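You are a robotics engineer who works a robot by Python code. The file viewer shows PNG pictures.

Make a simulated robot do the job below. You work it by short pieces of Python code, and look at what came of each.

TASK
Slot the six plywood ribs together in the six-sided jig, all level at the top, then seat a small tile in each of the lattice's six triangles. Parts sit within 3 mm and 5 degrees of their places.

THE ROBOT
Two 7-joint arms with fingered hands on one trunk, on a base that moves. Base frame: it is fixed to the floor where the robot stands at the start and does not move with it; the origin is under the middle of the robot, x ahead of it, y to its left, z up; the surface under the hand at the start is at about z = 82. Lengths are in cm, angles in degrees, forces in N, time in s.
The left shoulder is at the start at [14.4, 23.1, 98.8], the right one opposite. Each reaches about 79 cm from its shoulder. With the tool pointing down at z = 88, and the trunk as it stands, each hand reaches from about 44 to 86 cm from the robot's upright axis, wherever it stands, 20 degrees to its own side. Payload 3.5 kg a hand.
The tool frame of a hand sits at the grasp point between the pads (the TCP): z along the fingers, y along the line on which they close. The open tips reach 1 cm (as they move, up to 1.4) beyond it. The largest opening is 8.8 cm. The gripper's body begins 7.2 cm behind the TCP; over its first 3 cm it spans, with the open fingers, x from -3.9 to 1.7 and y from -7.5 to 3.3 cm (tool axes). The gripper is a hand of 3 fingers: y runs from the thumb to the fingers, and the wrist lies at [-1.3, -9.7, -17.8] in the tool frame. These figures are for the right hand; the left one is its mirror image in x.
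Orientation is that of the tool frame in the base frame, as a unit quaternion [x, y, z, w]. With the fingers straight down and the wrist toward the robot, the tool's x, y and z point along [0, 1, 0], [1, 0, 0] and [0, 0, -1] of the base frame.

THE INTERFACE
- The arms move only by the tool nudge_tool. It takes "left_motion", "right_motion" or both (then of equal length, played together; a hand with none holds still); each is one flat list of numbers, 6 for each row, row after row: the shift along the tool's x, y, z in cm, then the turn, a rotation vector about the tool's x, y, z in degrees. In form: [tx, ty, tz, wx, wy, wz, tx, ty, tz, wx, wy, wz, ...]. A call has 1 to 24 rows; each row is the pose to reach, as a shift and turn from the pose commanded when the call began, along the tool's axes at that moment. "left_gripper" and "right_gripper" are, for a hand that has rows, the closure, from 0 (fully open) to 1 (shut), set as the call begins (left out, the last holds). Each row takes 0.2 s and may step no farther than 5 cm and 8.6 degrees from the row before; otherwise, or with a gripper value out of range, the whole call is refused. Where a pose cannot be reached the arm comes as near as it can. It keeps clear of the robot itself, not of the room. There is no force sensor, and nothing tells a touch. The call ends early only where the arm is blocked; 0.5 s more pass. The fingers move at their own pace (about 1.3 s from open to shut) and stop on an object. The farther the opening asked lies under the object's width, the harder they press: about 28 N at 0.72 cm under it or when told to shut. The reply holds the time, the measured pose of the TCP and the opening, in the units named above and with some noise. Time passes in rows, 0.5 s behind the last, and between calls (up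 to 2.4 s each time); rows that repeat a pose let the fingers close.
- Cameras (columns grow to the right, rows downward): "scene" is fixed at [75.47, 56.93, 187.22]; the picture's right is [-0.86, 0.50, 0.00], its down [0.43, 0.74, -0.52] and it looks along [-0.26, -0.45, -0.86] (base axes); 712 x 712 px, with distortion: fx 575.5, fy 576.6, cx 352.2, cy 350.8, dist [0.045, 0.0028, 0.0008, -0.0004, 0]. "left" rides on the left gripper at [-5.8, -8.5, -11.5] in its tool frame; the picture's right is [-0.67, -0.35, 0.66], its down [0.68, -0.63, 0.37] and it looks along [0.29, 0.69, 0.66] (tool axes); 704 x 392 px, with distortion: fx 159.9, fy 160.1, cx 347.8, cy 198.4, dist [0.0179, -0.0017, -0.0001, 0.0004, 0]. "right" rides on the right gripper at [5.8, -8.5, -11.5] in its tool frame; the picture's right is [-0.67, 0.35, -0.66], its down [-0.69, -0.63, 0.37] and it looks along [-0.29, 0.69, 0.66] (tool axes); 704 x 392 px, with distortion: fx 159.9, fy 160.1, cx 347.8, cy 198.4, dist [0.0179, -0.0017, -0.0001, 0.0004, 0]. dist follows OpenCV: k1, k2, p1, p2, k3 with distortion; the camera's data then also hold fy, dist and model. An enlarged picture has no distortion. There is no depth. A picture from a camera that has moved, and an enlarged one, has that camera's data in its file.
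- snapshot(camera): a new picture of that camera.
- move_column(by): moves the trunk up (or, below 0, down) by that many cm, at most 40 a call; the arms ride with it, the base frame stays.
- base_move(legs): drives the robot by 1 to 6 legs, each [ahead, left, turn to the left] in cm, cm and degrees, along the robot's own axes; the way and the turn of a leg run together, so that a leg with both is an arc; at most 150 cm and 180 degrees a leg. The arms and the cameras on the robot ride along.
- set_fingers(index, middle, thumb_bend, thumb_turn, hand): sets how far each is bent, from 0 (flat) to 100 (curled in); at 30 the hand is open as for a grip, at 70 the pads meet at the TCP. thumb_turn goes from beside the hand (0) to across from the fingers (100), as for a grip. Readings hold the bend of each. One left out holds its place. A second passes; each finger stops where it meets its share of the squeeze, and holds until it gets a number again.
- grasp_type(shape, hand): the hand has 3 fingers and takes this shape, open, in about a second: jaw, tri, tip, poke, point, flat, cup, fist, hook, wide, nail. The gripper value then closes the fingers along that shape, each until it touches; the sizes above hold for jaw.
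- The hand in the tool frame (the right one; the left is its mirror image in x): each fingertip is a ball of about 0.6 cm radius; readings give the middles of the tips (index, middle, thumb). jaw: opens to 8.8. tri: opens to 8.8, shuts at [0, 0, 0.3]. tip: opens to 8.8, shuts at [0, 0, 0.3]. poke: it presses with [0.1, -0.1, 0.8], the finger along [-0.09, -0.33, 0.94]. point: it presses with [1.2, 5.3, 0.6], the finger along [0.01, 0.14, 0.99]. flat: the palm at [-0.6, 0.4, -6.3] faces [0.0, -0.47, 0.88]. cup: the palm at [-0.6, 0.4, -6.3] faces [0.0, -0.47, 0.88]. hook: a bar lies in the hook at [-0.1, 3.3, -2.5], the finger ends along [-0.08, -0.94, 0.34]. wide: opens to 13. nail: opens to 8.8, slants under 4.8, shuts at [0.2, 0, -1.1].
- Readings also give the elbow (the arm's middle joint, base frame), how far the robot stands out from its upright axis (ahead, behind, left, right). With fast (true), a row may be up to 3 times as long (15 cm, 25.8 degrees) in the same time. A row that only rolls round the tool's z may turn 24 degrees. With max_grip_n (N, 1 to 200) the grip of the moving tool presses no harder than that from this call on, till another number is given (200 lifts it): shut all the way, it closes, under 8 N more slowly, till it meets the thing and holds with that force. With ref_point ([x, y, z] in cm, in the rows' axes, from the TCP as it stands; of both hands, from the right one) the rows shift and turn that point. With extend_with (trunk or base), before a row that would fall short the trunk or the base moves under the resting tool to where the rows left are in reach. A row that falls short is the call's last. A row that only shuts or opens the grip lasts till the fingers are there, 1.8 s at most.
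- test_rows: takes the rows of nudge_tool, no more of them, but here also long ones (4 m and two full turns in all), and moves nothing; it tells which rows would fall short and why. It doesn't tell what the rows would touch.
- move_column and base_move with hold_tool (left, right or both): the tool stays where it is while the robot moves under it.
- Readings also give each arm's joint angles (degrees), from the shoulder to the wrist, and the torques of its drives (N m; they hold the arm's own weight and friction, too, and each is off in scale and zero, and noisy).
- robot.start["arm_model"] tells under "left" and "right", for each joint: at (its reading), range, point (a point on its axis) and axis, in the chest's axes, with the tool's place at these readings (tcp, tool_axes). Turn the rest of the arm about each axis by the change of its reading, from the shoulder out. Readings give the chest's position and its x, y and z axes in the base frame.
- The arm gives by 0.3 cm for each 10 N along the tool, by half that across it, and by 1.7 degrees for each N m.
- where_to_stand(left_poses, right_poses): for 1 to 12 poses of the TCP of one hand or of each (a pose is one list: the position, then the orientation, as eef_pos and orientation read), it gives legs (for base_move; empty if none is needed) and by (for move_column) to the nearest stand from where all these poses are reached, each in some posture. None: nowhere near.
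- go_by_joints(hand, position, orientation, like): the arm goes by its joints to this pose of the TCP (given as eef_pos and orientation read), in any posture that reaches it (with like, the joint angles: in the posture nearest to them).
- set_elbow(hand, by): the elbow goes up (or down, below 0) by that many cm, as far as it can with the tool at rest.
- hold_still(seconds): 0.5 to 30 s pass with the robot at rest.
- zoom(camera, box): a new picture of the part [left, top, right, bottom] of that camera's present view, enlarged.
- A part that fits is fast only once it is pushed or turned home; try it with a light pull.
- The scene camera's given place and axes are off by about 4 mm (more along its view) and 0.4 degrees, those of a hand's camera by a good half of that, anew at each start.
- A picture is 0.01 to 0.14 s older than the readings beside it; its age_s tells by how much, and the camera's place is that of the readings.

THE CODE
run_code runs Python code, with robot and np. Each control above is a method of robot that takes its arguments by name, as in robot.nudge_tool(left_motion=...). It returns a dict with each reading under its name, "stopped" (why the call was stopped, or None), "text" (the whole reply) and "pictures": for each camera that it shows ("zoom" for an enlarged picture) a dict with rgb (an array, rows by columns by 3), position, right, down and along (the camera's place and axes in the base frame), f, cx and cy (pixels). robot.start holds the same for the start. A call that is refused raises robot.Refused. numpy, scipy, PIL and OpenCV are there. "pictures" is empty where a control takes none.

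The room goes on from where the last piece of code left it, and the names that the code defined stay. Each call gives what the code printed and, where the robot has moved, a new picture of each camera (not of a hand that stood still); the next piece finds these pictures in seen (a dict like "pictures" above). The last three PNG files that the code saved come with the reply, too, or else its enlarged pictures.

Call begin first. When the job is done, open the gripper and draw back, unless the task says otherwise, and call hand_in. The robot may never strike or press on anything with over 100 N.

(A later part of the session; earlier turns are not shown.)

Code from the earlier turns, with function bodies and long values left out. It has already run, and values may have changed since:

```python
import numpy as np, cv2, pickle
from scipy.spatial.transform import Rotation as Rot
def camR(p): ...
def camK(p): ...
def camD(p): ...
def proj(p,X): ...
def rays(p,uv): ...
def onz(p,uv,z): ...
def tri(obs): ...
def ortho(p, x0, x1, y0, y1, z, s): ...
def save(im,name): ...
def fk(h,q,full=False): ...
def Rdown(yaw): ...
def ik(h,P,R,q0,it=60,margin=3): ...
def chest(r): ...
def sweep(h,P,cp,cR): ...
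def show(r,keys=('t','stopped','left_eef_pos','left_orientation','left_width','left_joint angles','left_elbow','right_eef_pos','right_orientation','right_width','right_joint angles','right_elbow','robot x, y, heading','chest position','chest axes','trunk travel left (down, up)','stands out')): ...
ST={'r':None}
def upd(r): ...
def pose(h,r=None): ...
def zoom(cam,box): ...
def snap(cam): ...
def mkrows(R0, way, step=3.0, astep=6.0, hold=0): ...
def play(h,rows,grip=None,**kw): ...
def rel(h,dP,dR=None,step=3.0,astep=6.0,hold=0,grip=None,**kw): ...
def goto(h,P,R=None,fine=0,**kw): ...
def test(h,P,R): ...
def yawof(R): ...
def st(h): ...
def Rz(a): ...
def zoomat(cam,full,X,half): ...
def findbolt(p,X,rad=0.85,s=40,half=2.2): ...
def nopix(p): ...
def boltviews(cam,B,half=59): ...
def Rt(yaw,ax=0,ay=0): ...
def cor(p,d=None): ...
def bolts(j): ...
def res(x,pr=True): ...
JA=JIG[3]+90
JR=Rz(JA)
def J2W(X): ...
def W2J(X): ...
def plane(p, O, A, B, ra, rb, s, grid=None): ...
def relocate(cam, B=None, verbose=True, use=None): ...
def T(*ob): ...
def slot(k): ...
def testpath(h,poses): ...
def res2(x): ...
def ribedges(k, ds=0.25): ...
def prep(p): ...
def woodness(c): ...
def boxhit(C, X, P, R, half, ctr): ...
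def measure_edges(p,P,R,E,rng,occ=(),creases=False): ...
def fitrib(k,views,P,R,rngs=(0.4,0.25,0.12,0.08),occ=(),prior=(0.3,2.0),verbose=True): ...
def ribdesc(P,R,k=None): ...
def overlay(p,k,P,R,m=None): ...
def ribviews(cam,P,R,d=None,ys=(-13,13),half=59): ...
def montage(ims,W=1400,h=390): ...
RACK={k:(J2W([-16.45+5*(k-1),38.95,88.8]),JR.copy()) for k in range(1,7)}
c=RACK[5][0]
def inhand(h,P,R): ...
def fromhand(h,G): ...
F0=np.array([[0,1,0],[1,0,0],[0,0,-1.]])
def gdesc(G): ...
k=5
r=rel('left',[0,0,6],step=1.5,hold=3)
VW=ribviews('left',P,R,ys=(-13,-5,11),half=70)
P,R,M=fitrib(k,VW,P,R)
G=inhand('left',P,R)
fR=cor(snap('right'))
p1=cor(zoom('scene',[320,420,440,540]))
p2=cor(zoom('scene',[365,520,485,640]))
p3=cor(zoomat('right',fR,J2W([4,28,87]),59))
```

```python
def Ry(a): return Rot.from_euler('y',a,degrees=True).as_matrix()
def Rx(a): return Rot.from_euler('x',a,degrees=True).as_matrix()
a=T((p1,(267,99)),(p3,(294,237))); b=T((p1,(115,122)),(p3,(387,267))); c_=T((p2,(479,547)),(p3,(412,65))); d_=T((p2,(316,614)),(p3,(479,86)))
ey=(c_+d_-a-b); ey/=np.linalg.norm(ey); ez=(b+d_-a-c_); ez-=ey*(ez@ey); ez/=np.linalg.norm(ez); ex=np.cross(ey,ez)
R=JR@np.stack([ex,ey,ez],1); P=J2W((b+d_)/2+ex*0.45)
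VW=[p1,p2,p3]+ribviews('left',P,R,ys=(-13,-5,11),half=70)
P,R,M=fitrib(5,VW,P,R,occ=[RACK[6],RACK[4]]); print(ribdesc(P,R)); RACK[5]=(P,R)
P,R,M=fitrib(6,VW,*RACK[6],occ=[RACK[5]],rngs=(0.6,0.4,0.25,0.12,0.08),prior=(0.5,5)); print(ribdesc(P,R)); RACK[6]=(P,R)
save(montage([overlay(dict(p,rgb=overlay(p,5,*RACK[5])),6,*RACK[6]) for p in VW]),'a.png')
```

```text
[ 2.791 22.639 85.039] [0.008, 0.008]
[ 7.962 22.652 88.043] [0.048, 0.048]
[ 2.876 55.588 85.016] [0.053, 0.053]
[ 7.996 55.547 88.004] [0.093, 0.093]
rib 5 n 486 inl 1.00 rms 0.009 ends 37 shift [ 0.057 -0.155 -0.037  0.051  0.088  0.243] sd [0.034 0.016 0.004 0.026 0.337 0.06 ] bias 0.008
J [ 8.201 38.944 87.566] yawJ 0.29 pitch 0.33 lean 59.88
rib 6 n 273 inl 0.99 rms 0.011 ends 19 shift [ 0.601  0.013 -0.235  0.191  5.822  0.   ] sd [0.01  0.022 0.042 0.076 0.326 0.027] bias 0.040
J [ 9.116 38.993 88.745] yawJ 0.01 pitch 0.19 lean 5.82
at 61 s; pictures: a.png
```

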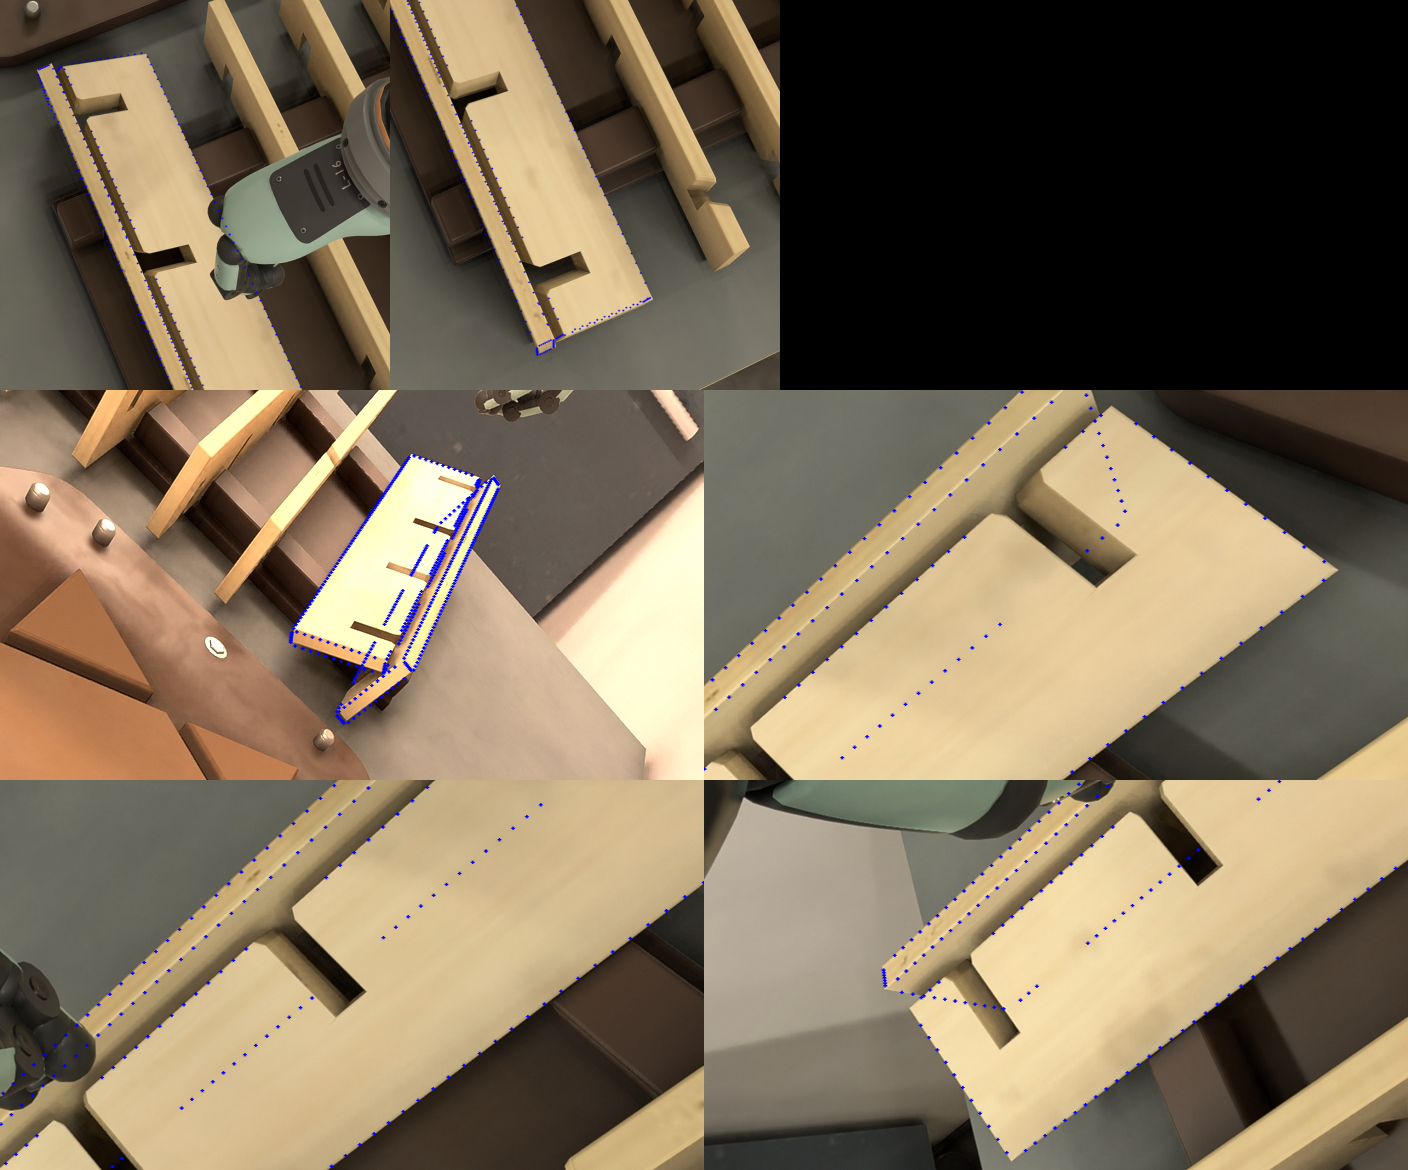

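```python
c=RACK[2][0]
print(testpath('left',[(c+[0,0,8],Rt(JA)),(c+[0,0,-2],Rt(JA))]), test('right',[43,6,92],Rt(82)).split('\n')[0])
r=goto('left',c+[0,0,8],Rt(JA),grip=0.7,max_grip_n=6); st('left')
r=goto('right',[43,6,100],Rt(82)); r=goto('right',[43,6,92],Rt(82),hold=3); st('right')
r=goto('left',c+[0,0,2],Rt(JA),hold=3); st('left')
for i in range(4):
    r=upd(robot.hold_still(seconds=0.5)); P,R=pose('left'); print(r['t'],P-c,yawof(R)-JA,np.degrees(Rot.from_matrix(Rt(JA).T@R).as_rotvec()))
```

```text
every row is in reach every row is in reach
left t 64.7 P [40.18 39.37 96.87] yaw -7.54 tilt [-0.49  0.03] w 2.57 q [92.1, 105.6, -88.7, 114.7, 97.2, -48.5, 41.6] elb [3.76, 51.96, 120.75]
right t 69.5 P [43.    5.97 92.11] yaw 81.74 tilt [-0.11  0.01] w 8.78 q [100.2, 36.4, -85.4, 82.8, -83.6, 51.0, 144.5] elb [28.71, -28.65, 115.34]
left t 71.1 P [39.68 39.44 91.09] yaw -8.03 tilt [0.03 0.48] w 2.57 q [85.1, 102.8, -91.3, 115.4, 84.2, -40.0, 46.5] elb [5.26, 52.1, 120.03]
71.6 [-0.29  -0.012  2.11 ] -0.15433701655287102 [0.033 0.485 0.154]
72.1 [-0.29  -0.002  2.11 ] -0.15433701655287102 [0.033 0.485 0.154]
72.6 [-0.29  -0.002  2.11 ] -0.15433701655287102 [0.033 0.485 0.154]
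73.2 [-0.29  -0.002  2.11 ] -0.15433701655287102 [0.033 0.485 0.154]
at 73 s; pictures: scene, right, left
```

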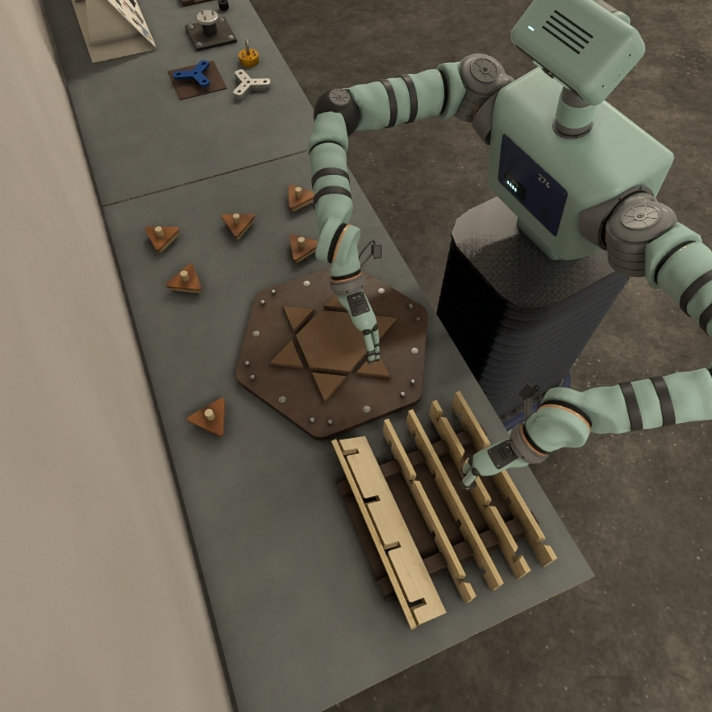

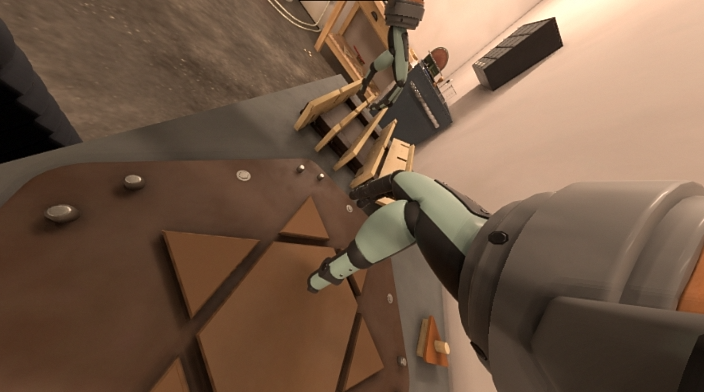

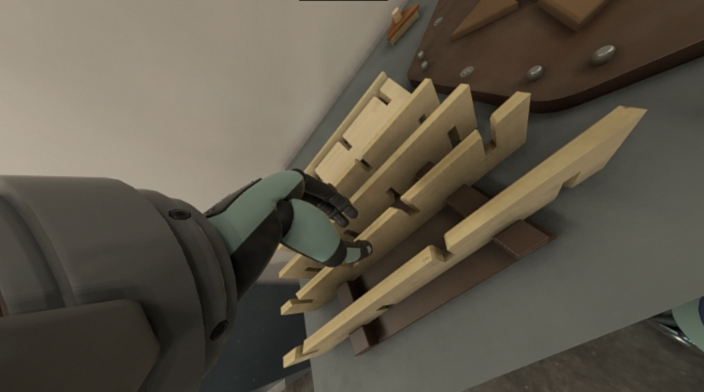

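```python
lib9=r'''
CMD={}
def setcmd(h,P,R,like=None):
    r=upd(robot.go_by_joints(hand=h,position=[float(v) for v in P],orientation=[float(v) for v in Rot.from_matrix(R).as_quat()],like=like or ST['r'][h+'_joint angles']))
    if r['stopped']: print('STOPPED',r['stopped'])
    CMD[h]=(np.array(P,float),np.array(R)); return r
def interp(P0,R0,way,step,astep):
    out=[]
    for P,R in way:
        P=np.array(P,float); R=R0 if R is None else R; rv=Rot.from_matrix(R@R0.T).as_rotvec()
        n=max(1,int(np.ceil(np.linalg.norm(P-P0)/step-1e-6)),int(np.ceil(np.degrees(np.linalg.norm(rv))/astep-1e-6)))
        out+=[(P0+(P-P0)*i/n,Rot.from_rotvec(rv*i/n).as_matrix()@R0) for i in range(1,n+1)]
        P0,R0=P,R
    return out
def run(paths,grip=None,**kw):
    n=max(len(v) for v in paths.values())
    paths={h:v+[v[-1]]*(n-len(v)) for h,v in paths.items()}
    for i in range(0,n,24):
        a={}
        for h,v in paths.items():
            P0,R0=CMD[h]
            a[h+'_motion']=[float(t) for P,R in v[i:i+24] for t in np.r_[R0.T@(P-P0),np.degrees(Rot.from_matrix(R0.T@R).as_rotvec())]]
            if grip is not None and i==0: a[h+'_gripper']=float(grip)
        r=upd(robot.nudge_tool(**a,**kw))
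        for h,v in paths.items(): CMD[h]=v[i:i+24][-1]
        bad=r['stopped'] or ('short' in r['text'])
        if bad:
            print('STOPPED',r['stopped'],[l for l in r['text'].split('\n') if 'short' in l])
            for h in paths: CMD[h]=pose(h)
            raise RuntimeError('move ended early')
    return r
def mv(h,P,R=None,step=3.0,astep=6.0,hold=0,grip=None,**kw):
    w=interp(*CMD[h],[(P,R)],step,astep); return run({h:w+[w[-1]]*hold},grip,**kw)
def mvw(h,way,step=3.0,astep=6.0,hold=0,grip=None,**kw):
    w=interp(*CMD[h],way,step,astep); return run({h:w+[w[-1]]*hold},grip,**kw)
def dmv(h,d,dR=None,**kw): return mv(h,CMD[h][0]+np.array(d,float),CMD[h][1] if dR is None else dR@CMD[h][1],**kw)
def grip(h,g,n=2,**kw): return run({h:[CMD[h]]*n},g,**kw)
def err(h,ref=None):
    P,R=pose(h); P0,R0=ref or CMD[h]
    return np.r_[R0.T@(P-P0),np.degrees(Rot.from_matrix(R0.T@R).as_rotvec())]
def tp(h,poses):
    P0,R0=CMD[h]; rows=[]
    for P,R in poses: rows+=list(np.r_[R0.T@(np.array(P)-P0),np.degrees(Rot.from_matrix(R0.T@R).as_rotvec())])
    return robot.test_rows(**{h+'_motion':[float(v) for v in rows]})['text'].split('\n')[0]
'''
open('lib9.py','w').write(lib9); exec(lib9)
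r=goto('left',c+[0,0,9],Rt(JA))
setcmd('left',c+[0,0,10],Rt(JA)); print(err('left'))
for i in range(6):
    dmv('left',[0,0,-1],step=0.5); print('down',err('left'))
T0=CMD['left']
def dither(h,T,amp=0.25,aamp=1.0,n=8):
    w=[]
    for i in range(n):
        s=(-1)**i*(1-i/n)
        w+=[(T[0]+T[1]@(s*amp*np.array([1,1,1.])),T[1]@Rot.from_rotvec(np.radians(s*aamp*np.array([1,1,1.]))).as_matrix())]
    return run({h:w+[T]})
dither('left',T0); print('dither',err('left'))
for j in range(3):
    e=err('left',T0)
    mv('left',CMD['left'][0]-0.6*T0[1]@e[:3],CMD['left'][1]@Rot.from_rotvec(-0.6*np.radians(e[3:])).as_matrix()); print('corr',err('left',T0),err('left'))
```

```text
[-0.007  0.183 -0.12  -0.011 -0.162  0.154]
down [ 0.09   0.008 -0.09   0.301 -0.346  0.154]
down [-0.034  0.056  0.05   0.301 -0.346  0.154]
down [-0.123 -0.003  0.01   0.301 -0.346  0.154]
down [-0.078  0.102 -0.02   0.301 -0.346  0.154]
down [ 0.092  0.018 -0.02   0.301 -0.346  0.154]
down [ 0.007 -0.011 -0.05   0.387 -0.27   0.154]
dither [-0.1   -0.056  0.03  -0.011 -0.162  0.154]
corr [-0.009  0.022  0.05  -0.011 -0.162  0.154] [-0.069 -0.012  0.068 -0.018 -0.259  0.247]
corr [ 0.061  0.012  0.03  -0.139  0.335 -0.331] [-0.005 -0.008  0.078 -0.153  0.14  -0.145]
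corr [ 0.125 -0.037 -0.03   0.     0.    -0.007] [ 0.096 -0.05   0.036 -0.097  0.007 -0.02 ]
at 83 s; pictures: scene, left
```

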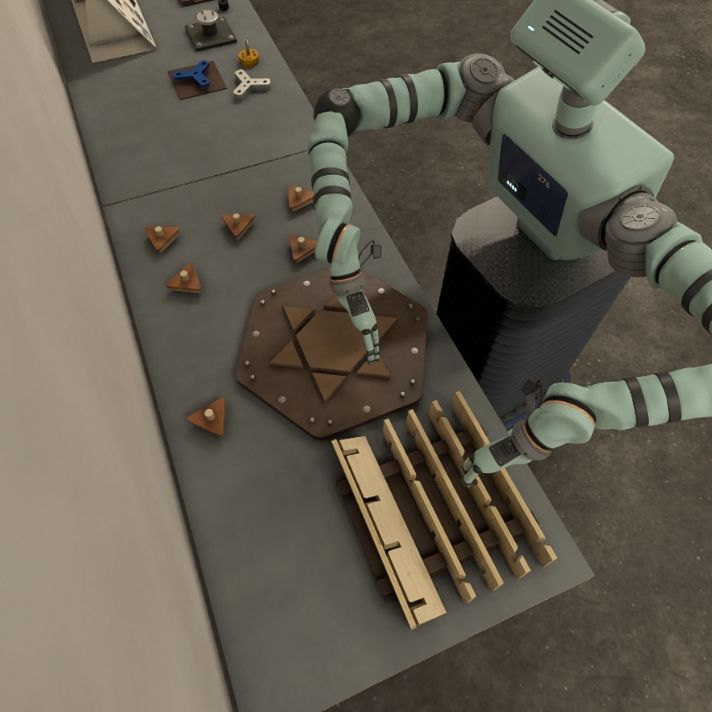

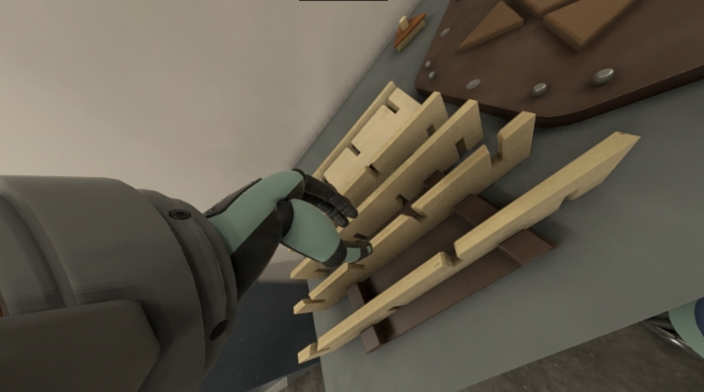

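```python
def sideview(name=None,h='left',cam='right',ra=(-6,6),rb=(-6,6),s=45):
    fR=cor(snap(cam)); P,R=pose(h)
    p=cor(zoomat(cam,fR,P,59)); return plane(p,P,R[:,1],-R[:,2],ra,rb,s,1)
def meas(k,P,R,cams=('left',),occ=(),**kw):
    VW=[]
    if 'left' in cams: VW+=ribviews('left',P,R,ys=(-13,-5,11),half=70)
    if 'scene' in cams: VW+=ribviews('scene',P,R,ys=(-9,9))
    if 'right' in cams: VW+=ribviews('right',P,R,ys=(-12,5))
    P,R,M=fitrib(k,VW,P,R,occ=occ,**kw); return P,R,VW
def fing(h='left'):
    r=ST['r']; print('  w',r[h+'_width'],r[h+'_fingertips'],r[h+'_bend'])
mv('left',c+[0,0,-2.0],Rt(JA),step=0.8,hold=1); st('left')
k=2; OC=[RACK[j] for j in RACK if j!=k]
P,R,VW=meas(2,*RACK[2],occ=OC); print(ribdesc(P,R)); print(gdesc(inhand('left',P,R)))
i0=sideview()
grip('left',1.0,max_grip_n=6); fing()
r=upd(robot.hold_still(seconds=1)); fing()
P,R,VW=meas(2,P,R,occ=OC); print(ribdesc(P,R)); G=inhand('left',P,R); print(gdesc(G))
i1=sideview()
save(np.hstack([i0,i1]),'a.png')
```

```text
left t 85.4 P [39.95 39.34 86.95] yaw -7.87 tilt [ 0.16 -0.01] w 2.57 q [76.9, 99.1, -88.9, 113.3, 75.2, -35.0, 51.0] elb [6.66, 52.3, 118.12]
rib 2 n 176 inl 1.00 rms 0.008 ends 42 shift [ 0.104 -0.022 -0.255  0.123 -0.283 -0.021] sd [0.018 0.063 0.023 0.142 0.215 0.105] bias -0.001
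J [-11.381  38.958  88.725] yawJ -0.02 pitch 0.12 lean -0.28
in hand [ 0.082  0.115 -1.775] rot [-0.445  0.134  0.028]
  w 0.18 [[-0.51, 0.47, 0.36], [0.98, 0.64, 0.32], [-0.05, -1.31, 0.27]] [67.0, 70.0, 65.0, 100.0]
  w 0.18 [[-0.51, 0.47, 0.36], [0.98, 0.64, 0.32], [-0.05, -1.31, 0.27]] [67.0, 70.0, 65.0, 100.0]
rib 2 n 188 inl 1.00 rms 0.009 ends 42 shift [-0.434  0.017  0.005  0.012 -4.585  0.025] sd [0.017 0.066 0.023 0.149 0.182 0.098] bias 0.000
J [-11.814  38.975  88.728] yawJ -0.01 pitch 0.13 lean -4.87
in hand [ 0.113 -0.361 -1.757] rot [-5.03   0.145  0.008]
at 88 s; pictures: scene, left, a.png
```

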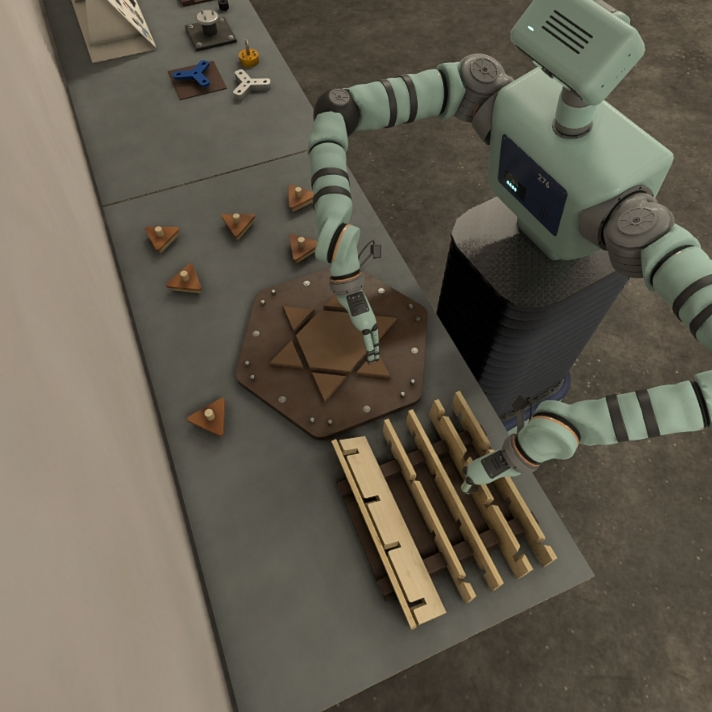

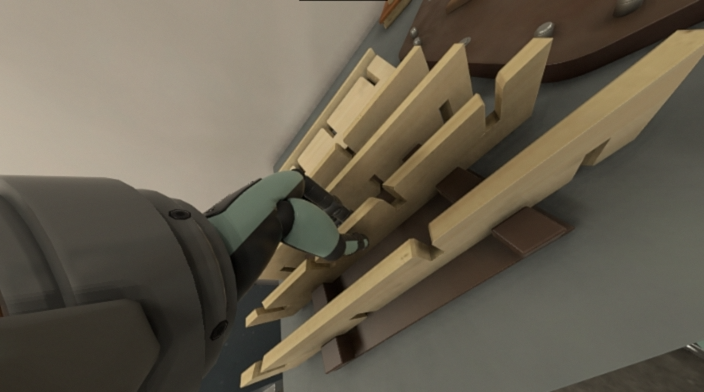

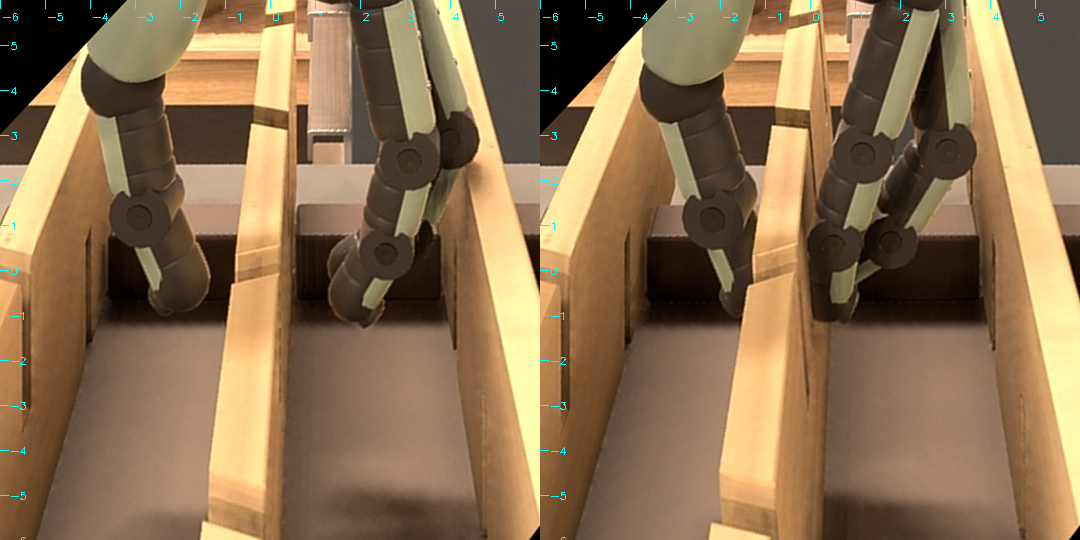

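```python
U=JR[:,0]; Vv=JR[:,1]; Zv=np.array([0,0,1.])
ims=[]
def obs(k,tag,side=True,occ=None):
    global G
    P,R=fromhand('left',G)
    P,R,VW=meas(k,P,R,occ=OC if occ is None else occ,verbose=False,rngs=(0.6,0.4,0.25,0.12,0.08),prior=(0.5,5)); G=inhand('left',P,R)
    print(tag,'t',ST['r']['t'],ribdesc(P,R),'|',gdesc(G)); fing()
    if side: ims.append(sideview(s=35))
    return P,R,VW
dmv('left',0.33*U,hold=1); obs(2,'shift')
dmv('left',0.5*Zv,step=0.25,hold=1); obs(2,'up0.5')
dmv('left',0.4*Zv,step=0.25,hold=1); obs(2,'up0.9')
upd(robot.hold_still(seconds=5)); obs(2,'5s')
save(np.vstack([np.hstack(ims[:2]),np.hstack(ims[2:])]),'a.png')
```

```text
shift t 88.8 J [-11.543  38.979  88.811] yawJ -0.58 pitch -0.04 lean -0.58 | in hand [-0.042 -0.441 -1.85 ] rot [-0.74  -0.029  0.591]
  w 0.18 [[-0.51, 0.47, 0.36], [0.98, 0.64, 0.32], [-0.05, -1.31, 0.27]] [67.0, 70.0, 65.0, 100.0]
up0.5 t 89.4 J [-11.489  38.99   89.448] yawJ -0.17 pitch -1.38 lean -0.33 | in hand [-0.017 -0.36  -1.957] rot [-0.492 -1.365  0.179]
  w 0.18 [[-0.51, 0.47, 0.36], [0.98, 0.64, 0.32], [-0.05, -1.31, 0.27]] [67.0, 70.0, 65.0, 100.0]
up0.9 t 90.3 J [-11.445  39.107  89.745] yawJ -0.11 pitch -1.96 lean -0.36 | in hand [ 0.179 -0.256 -1.885] rot [-0.523 -1.944  0.126]
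  w 0.18 [[-0.51, 0.47, 0.36], [0.85, 0.44, 0.34], [-0.05, -1.31, 0.27]] [67.0, 70.0, 65.0, 100.0]
5s t 95.3 J [-11.299  39.087  89.724] yawJ -0.35 pitch -1.62 lean 1.19 | in hand [ 0.149 -0.108 -1.864] rot [ 1.034 -1.609  0.34 ]
  w 0.2 [[-0.47, 0.5, 0.41], [0.82, 0.66, 0.22], [0.04, -1.16, 0.31]] [66.0, 70.0, 66.0, 100.0]
at 95 s; pictures: scene, left, a.png
```

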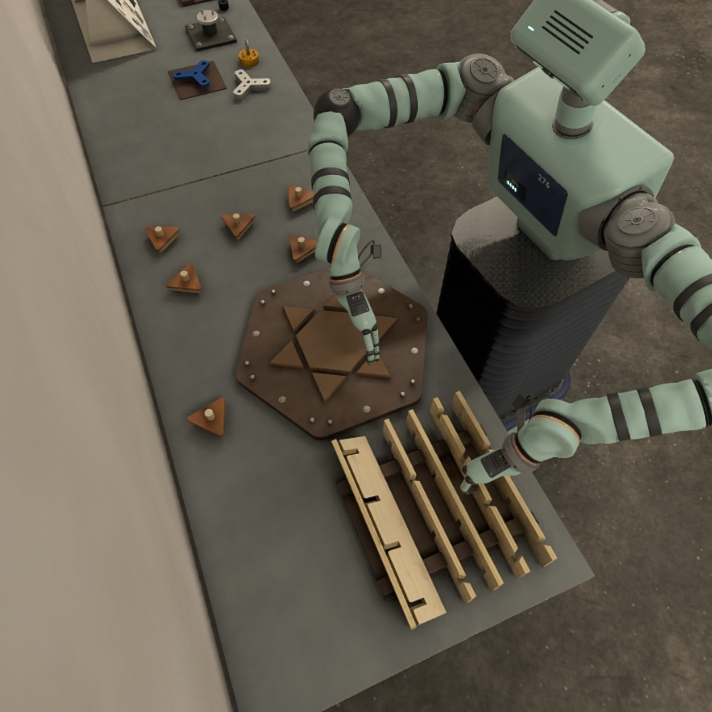

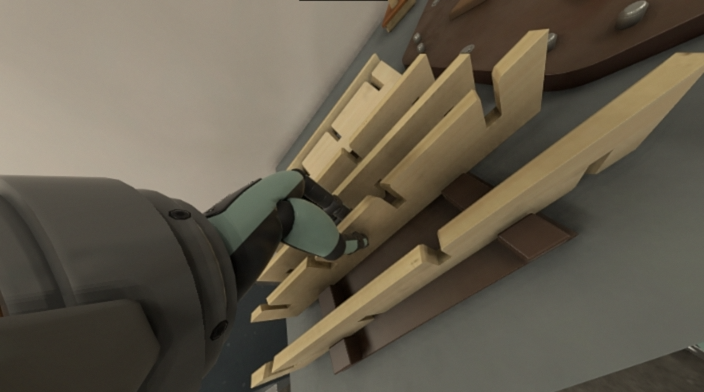

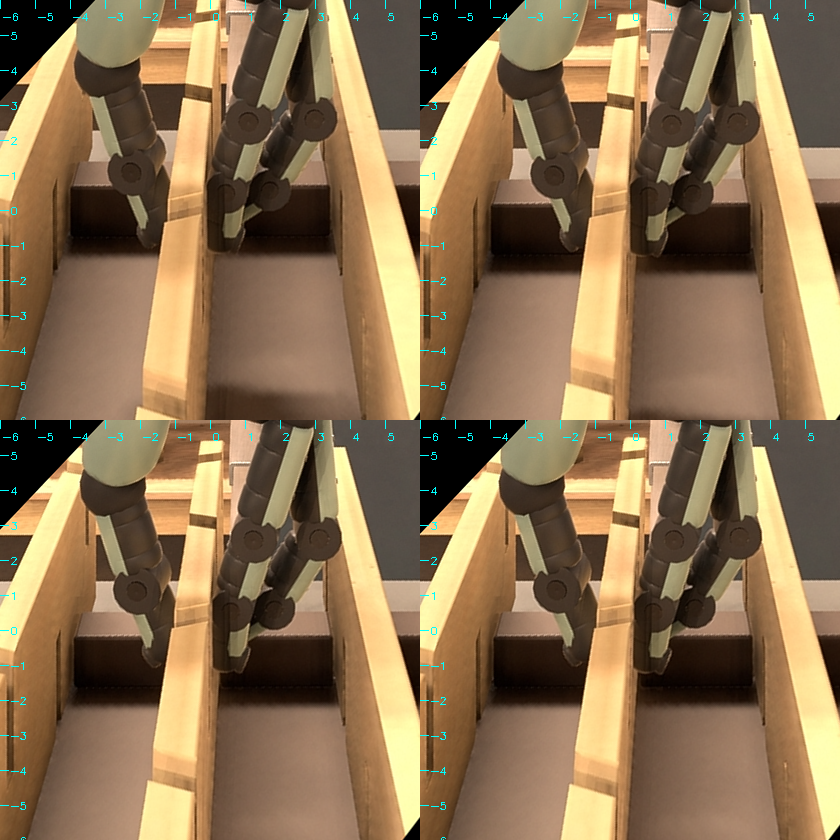

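```python
ims=[]
for i in range(4):
    upd(robot.hold_still(seconds=5)); obs(2,'hold',side=(i in (1,3)))
save(np.hstack(ims),'a.png')
```

```text
hold t 100.3 J [-11.298  39.085  89.735] yawJ -0.35 pitch -1.61 lean 1.20 | in hand [ 0.147 -0.107 -1.875] rot [ 1.048 -1.59   0.339]
  w 0.2 [[-0.47, 0.5, 0.41], [0.82, 0.66, 0.22], [0.04, -1.16, 0.31]] [66.0, 70.0, 66.0, 100.0]
hold t 105.3 J [-11.371  39.096  89.726] yawJ -0.11 pitch -1.64 lean -0.08 | in hand [ 0.158 -0.18  -1.866] rot [-0.241 -1.631  0.125]
  w 0.09 [[-0.47, 0.5, 0.41], [0.82, 0.66, 0.22], [0.04, -1.16, 0.31]] [66.0, 70.0, 66.0, 100.0]
hold t 110.3 J [-11.279  39.103  89.756] yawJ -0.43 pitch -1.65 lean 1.46 | in hand [ 0.175 -0.09  -1.896] rot [ 1.305 -1.634  0.413]
  w 0.25 [[-0.47, 0.5, 0.41], [0.82, 0.66, 0.22], [0.01, -1.19, 0.2]] [66.0, 70.0, 65.0, 100.0]
hold t 115.3 J [-11.29   39.092  89.717] yawJ -0.31 pitch -1.64 lean 1.22 | in hand [ 0.164 -0.1   -1.857] rot [ 1.065 -1.622  0.307]
  w 0.11 [[-0.47, 0.5, 0.41], [0.82, 0.66, 0.22], [-0.01, -1.16, 0.25]] [66.0, 70.0, 66.0, 100.0]
at 115 s; pictures: scene, a.png
```

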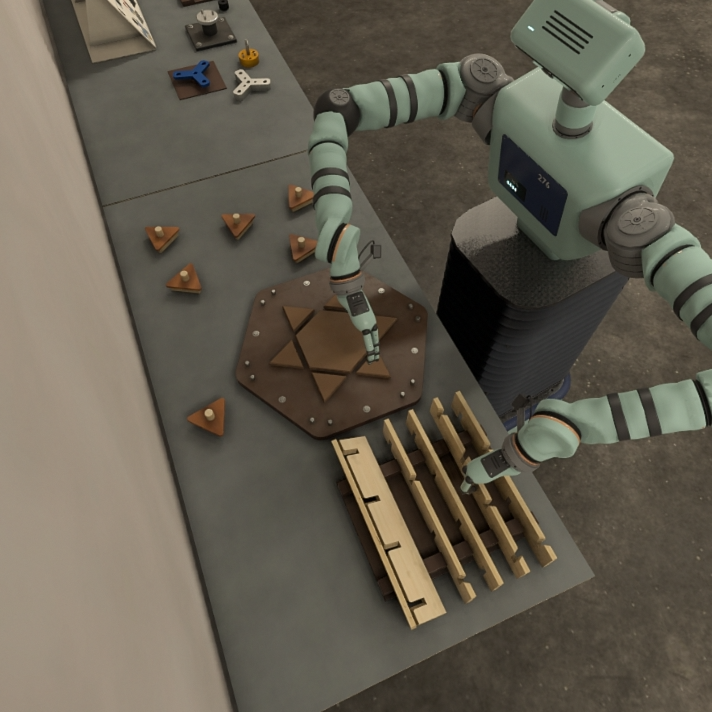

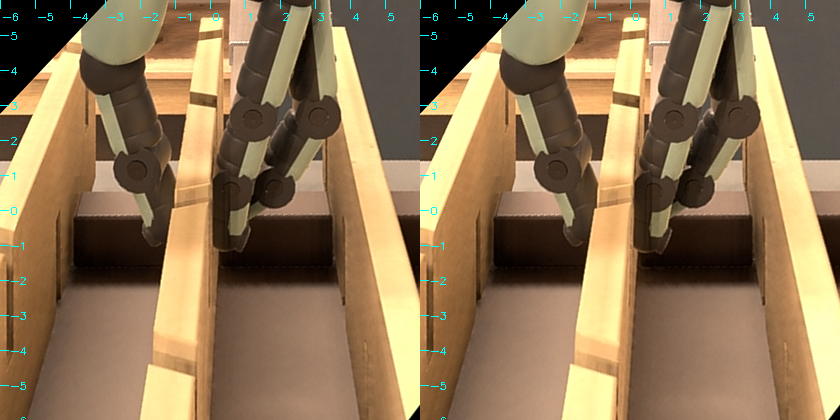

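```python
ims=[]
grip('left',1.0,max_grip_n=10); obs(2,'10N')
for i in range(6):
    upd(robot.hold_still(seconds=0.7)); obs(2,'hold',side=(i==5))
save(np.hstack(ims),'a.png')
```

```text
10N t 115.8 J [-11.377  39.101  89.741] yawJ -0.12 pitch -1.62 lean -0.18 | in hand [ 0.163 -0.186 -1.88 ] rot [-0.341 -1.605  0.135]
  w 0.11 [[-0.56, 0.39, 0.41], [1.04, 0.54, 0.21], [-0.01, -1.16, 0.25]] [66.0, 70.0, 66.0, 100.0]
hold t 116.5 J [-11.366  39.09   89.745] yawJ -0.19 pitch -1.30 lean 0.11 | in hand [ 0.152 -0.175 -1.884] rot [-0.048 -1.292  0.194]
  w 0.15 [[-0.56, 0.39, 0.41], [0.85, 0.51, 0.33], [-0.04, -1.25, 0.19]] [66.0, 70.0, 65.0, 100.0]
hold t 117.2 J [-11.364  39.086  89.744] yawJ -0.17 pitch -1.30 lean 0.12 | in hand [ 0.149 -0.173 -1.883] rot [-0.042 -1.29   0.177]
  w 0.15 [[-0.56, 0.39, 0.41], [0.85, 0.51, 0.33], [-0.04, -1.25, 0.19]] [66.0, 70.0, 65.0, 100.0]
hold t 117.9 J [-11.363  39.091  89.746] yawJ -0.17 pitch -1.30 lean 0.14 | in hand [ 0.153 -0.172 -1.886] rot [-0.022 -1.288  0.182]
  w 0.15 [[-0.56, 0.39, 0.41], [0.85, 0.51, 0.33], [-0.04, -1.25, 0.19]] [66.0, 70.0, 65.0, 100.0]
hold t 118.6 J [-11.361  39.084  89.746] yawJ -0.17 pitch -1.29 lean 0.15 | in hand [ 0.146 -0.17  -1.885] rot [-0.012 -1.279  0.173]
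  w 0.15 [[-0.56, 0.39, 0.41], [0.85, 0.51, 0.33], [-0.04, -1.25, 0.19]] [66.0, 70.0, 65.0, 100.0]
hold t 119.3 J [-11.351  39.096  89.747] yawJ -0.26 pitch -1.31 lean 0.43 | in hand [ 0.158 -0.16  -1.886] rot [ 0.273 -1.296  0.266]
  w 0.15 [[-0.56, 0.39, 0.41], [0.85, 0.51, 0.33], [-0.04, -1.25, 0.19]] [66.0, 70.0, 65.0, 100.0]
hold t 120.0 J [-11.331  39.094  89.748] yawJ -0.29 pitch -1.23 lean 0.70 | in hand [ 0.166 -0.142 -1.887] rot [ 0.539 -1.215  0.295]
  w 0.18 [[-0.5, 0.5, 0.39], [0.85, 0.51, 0.33], [-0.04, -1.25, 0.19]] [66.0, 70.0, 65.0, 100.0]
at 120 s; pictures: scene, a.png
```

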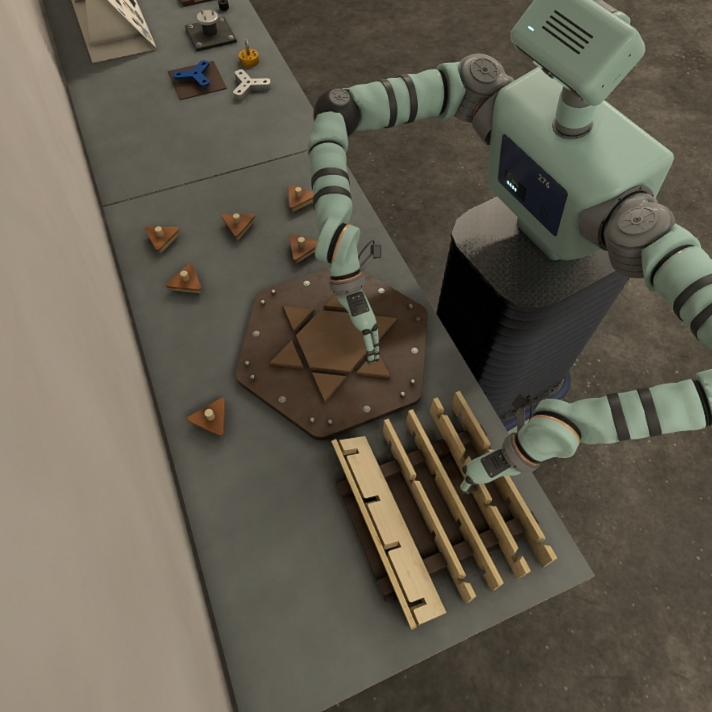

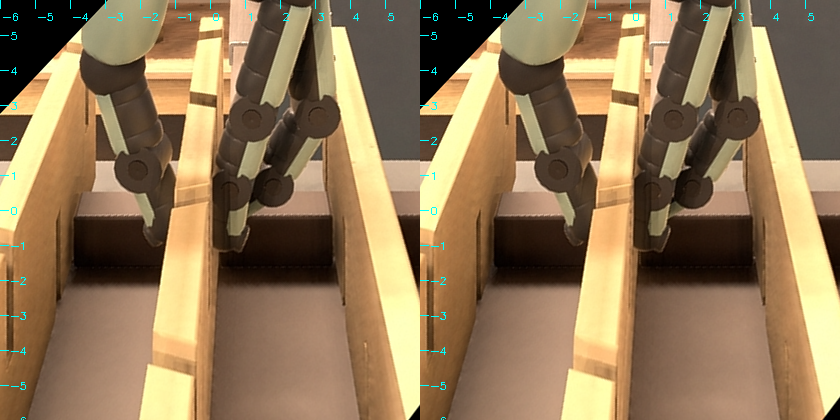

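```python
ims=[]
def lean(G): return np.degrees(Rot.from_matrix(G[1]@F0.T).as_rotvec())
for i in range(4):
    dmv('left',0.4*Zv,step=0.2,hold=1); obs(2,'up',side=(i==3))
    if abs(lean(G)[0])>5: break
else:
    for i in range(4):
        upd(robot.hold_still(seconds=1.5)); obs(2,'hold',side=(i==3))
        if abs(lean(G)[0])>7: break
if ims: save(np.hstack(ims),'a.png')
```

```text
up t 120.9 J [-11.342  39.013  90.154] yawJ 0.05 pitch -1.17 lean 0.90 | in hand [-0.001 -0.11  -1.824] rot [ 0.734 -1.162 -0.212]
  w 0.18 [[-0.5, 0.5, 0.39], [0.85, 0.51, 0.33], [-0.04, -1.25, 0.19]] [66.0, 70.0, 65.0, 100.0]
up t 122.0 J [-11.324  38.848  90.473] yawJ -0.17 pitch -1.04 lean 0.86 | in hand [-0.115 -0.17  -1.742] rot [ 0.702 -1.028  0.173]
  w 0.18 [[-0.5, 0.5, 0.39], [0.85, 0.51, 0.33], [-0.04, -1.25, 0.19]] [66.0, 70.0, 65.0, 100.0]
up t 122.7 J [-11.351  38.899  90.92 ] yawJ -0.24 pitch -0.99 lean 0.92 | in hand [-0.101 -0.242 -1.73 ] rot [ 0.764 -0.979  0.243]
  w 0.18 [[-0.5, 0.5, 0.39], [0.85, 0.51, 0.33], [-0.04, -1.25, 0.19]] [66.0, 70.0, 65.0, 100.0]
up t 123.7 J [-11.404  38.946  91.255] yawJ -1.55 pitch -0.79 lean 0.45 | in hand [-0.047 -0.223 -1.824] rot [ 0.382 -0.695  1.553]
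  w 0.09 [[-0.5, 0.5, 0.39], [0.91, 0.61, 0.31], [0.03, -1.24, 0.3]] [66.0, 70.0, 66.0, 100.0]
hold t 125.2 J [-11.403  38.956  91.251] yawJ -1.59 pitch -0.79 lean 0.43 | in hand [-0.046 -0.221 -1.821] rot [ 0.37  -0.697  1.594]
  w 0.09 [[-0.5, 0.5, 0.39], [0.91, 0.61, 0.31], [0.03, -1.24, 0.3]] [66.0, 70.0, 66.0, 100.0]
hold t 126.7 J [-11.397  38.954  91.254] yawJ -1.57 pitch -0.80 lean 0.48 | in hand [-0.048 -0.215 -1.824] rot [ 0.415 -0.707  1.571]
  w 0.09 [[-0.5, 0.5, 0.39], [0.91, 0.61, 0.31], [0.03, -1.24, 0.3]] [66.0, 70.0, 66.0, 100.0]
hold t 128.2 J [-11.397  38.961  91.254] yawJ -1.58 pitch -0.82 lean 0.46 | in hand [-0.042 -0.215 -1.824] rot [ 0.4   -0.731  1.585]
  w 0.09 [[-0.5, 0.5, 0.39], [0.91, 0.61, 0.31], [0.03, -1.24, 0.3]] [66.0, 70.0, 66.0, 100.0]
hold t 129.7 J [-11.401  38.963  91.258] yawJ -0.87 pitch -0.96 lean 0.42 | in hand [-0.039 -0.219 -1.828] rot [ 0.356 -0.872  0.874]
  w 0.09 [[-0.5, 0.5, 0.39], [0.91, 0.61, 0.31], [0.03, -1.24, 0.3]] [66.0, 70.0, 66.0, 100.0]
at 130 s; pictures: scene, left, a.png
```

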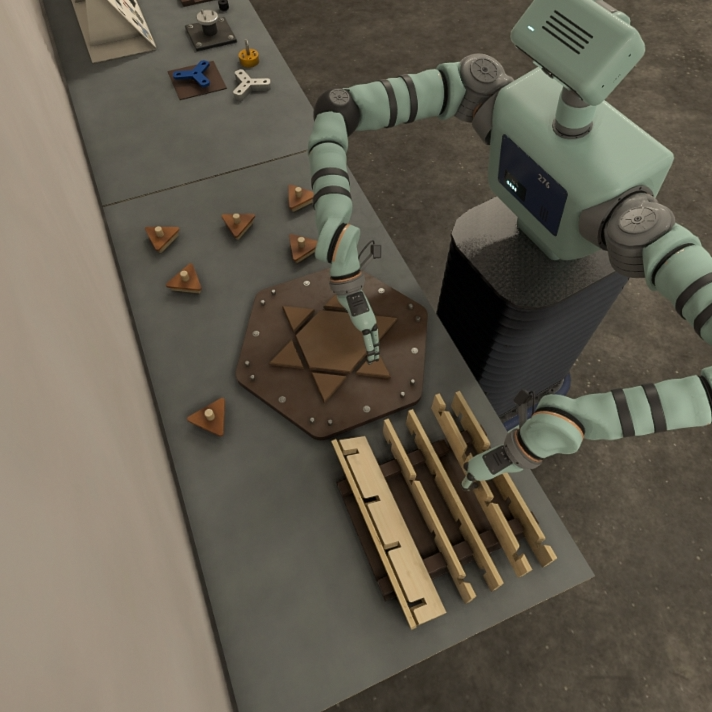

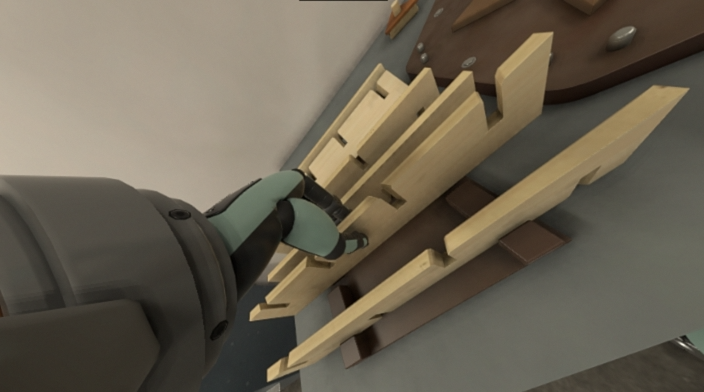

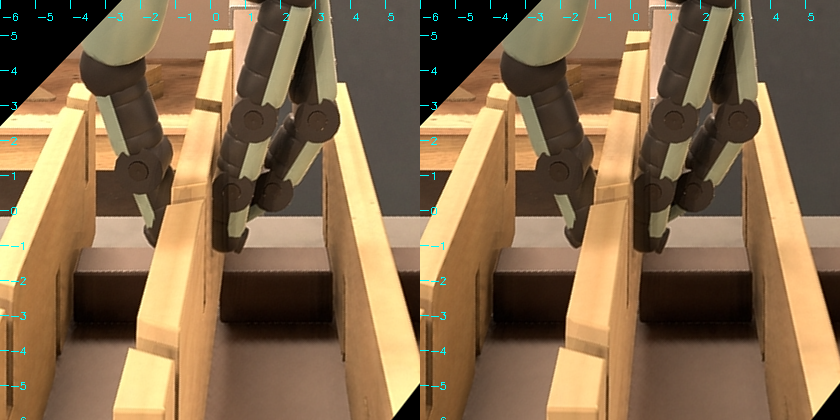

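```python
r=goto('right',[46,-10,102],Rt(78)); setcmd('right',[50,-32,104],Rt(72)); st('right')
ims=[]
dmv('left',5.5*Zv,step=0.6,hold=1); obs(2,'high',side=False)
def handfor(Pr,Rr,G):
    Rh=Rr@G[1].T; return Pr-Rh@G[0],Rh
if abs(lean(G)[0])<5:
    s,y=slot(2)
    Ph,Rh=handfor(s+[0,0,97],Rz(y),G)
    mv('left',Ph,Rh,step=1.5,hold=2); obs(2,'over',side=False,occ=[])
    st('left')
```

```text
right t 132.9 P [ 50.1  -32.02 104.05] yaw 71.94 tilt [-0.13 -0.1 ] w 8.78 q [87.8, 70.7, -58.1, 63.1, -88.8, 99.6, 91.5] elb [19.72, -44.98, 115.69]
high t 135.8 J [-11.346  39.059  96.855] yawJ -3.18 pitch -2.08 lean 0.32 | in hand [ 0.196 -0.173 -1.805] rot [ 0.3   -1.98   3.181]
  w 0.07 [[-0.46, 0.45, 0.37], [0.91, 0.61, 0.31], [0.03, -1.24, 0.3]] [66.0, 70.0, 66.0, 100.0]
over t 143.3 J [ 7.81  -0.063 97.017] yawJ 0.64 pitch -0.00 lean 0.54 | in hand [ 0.168 -0.072 -1.753] rot [ 0.578 -1.942  2.536]
  w 0.08 [[-0.46, 0.45, 0.37], [0.91, 0.61, 0.31], [-0.02, -1.1, 0.26]] [66.0, 70.0, 66.0, 100.0]
left t 143.3 P [53.81 -1.99 95.26] yaw -4.71 tilt [-0.08  1.95] w 0.08 q [106.6, 29.1, -86.4, 72.8, 88.5, -78.4, 91.4] elb [29.09, 24.08, 116.77]
at 143 s; pictures: scene, right, left, 412_zoom.png, 413_zoom.png, 414_zoom.png
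```

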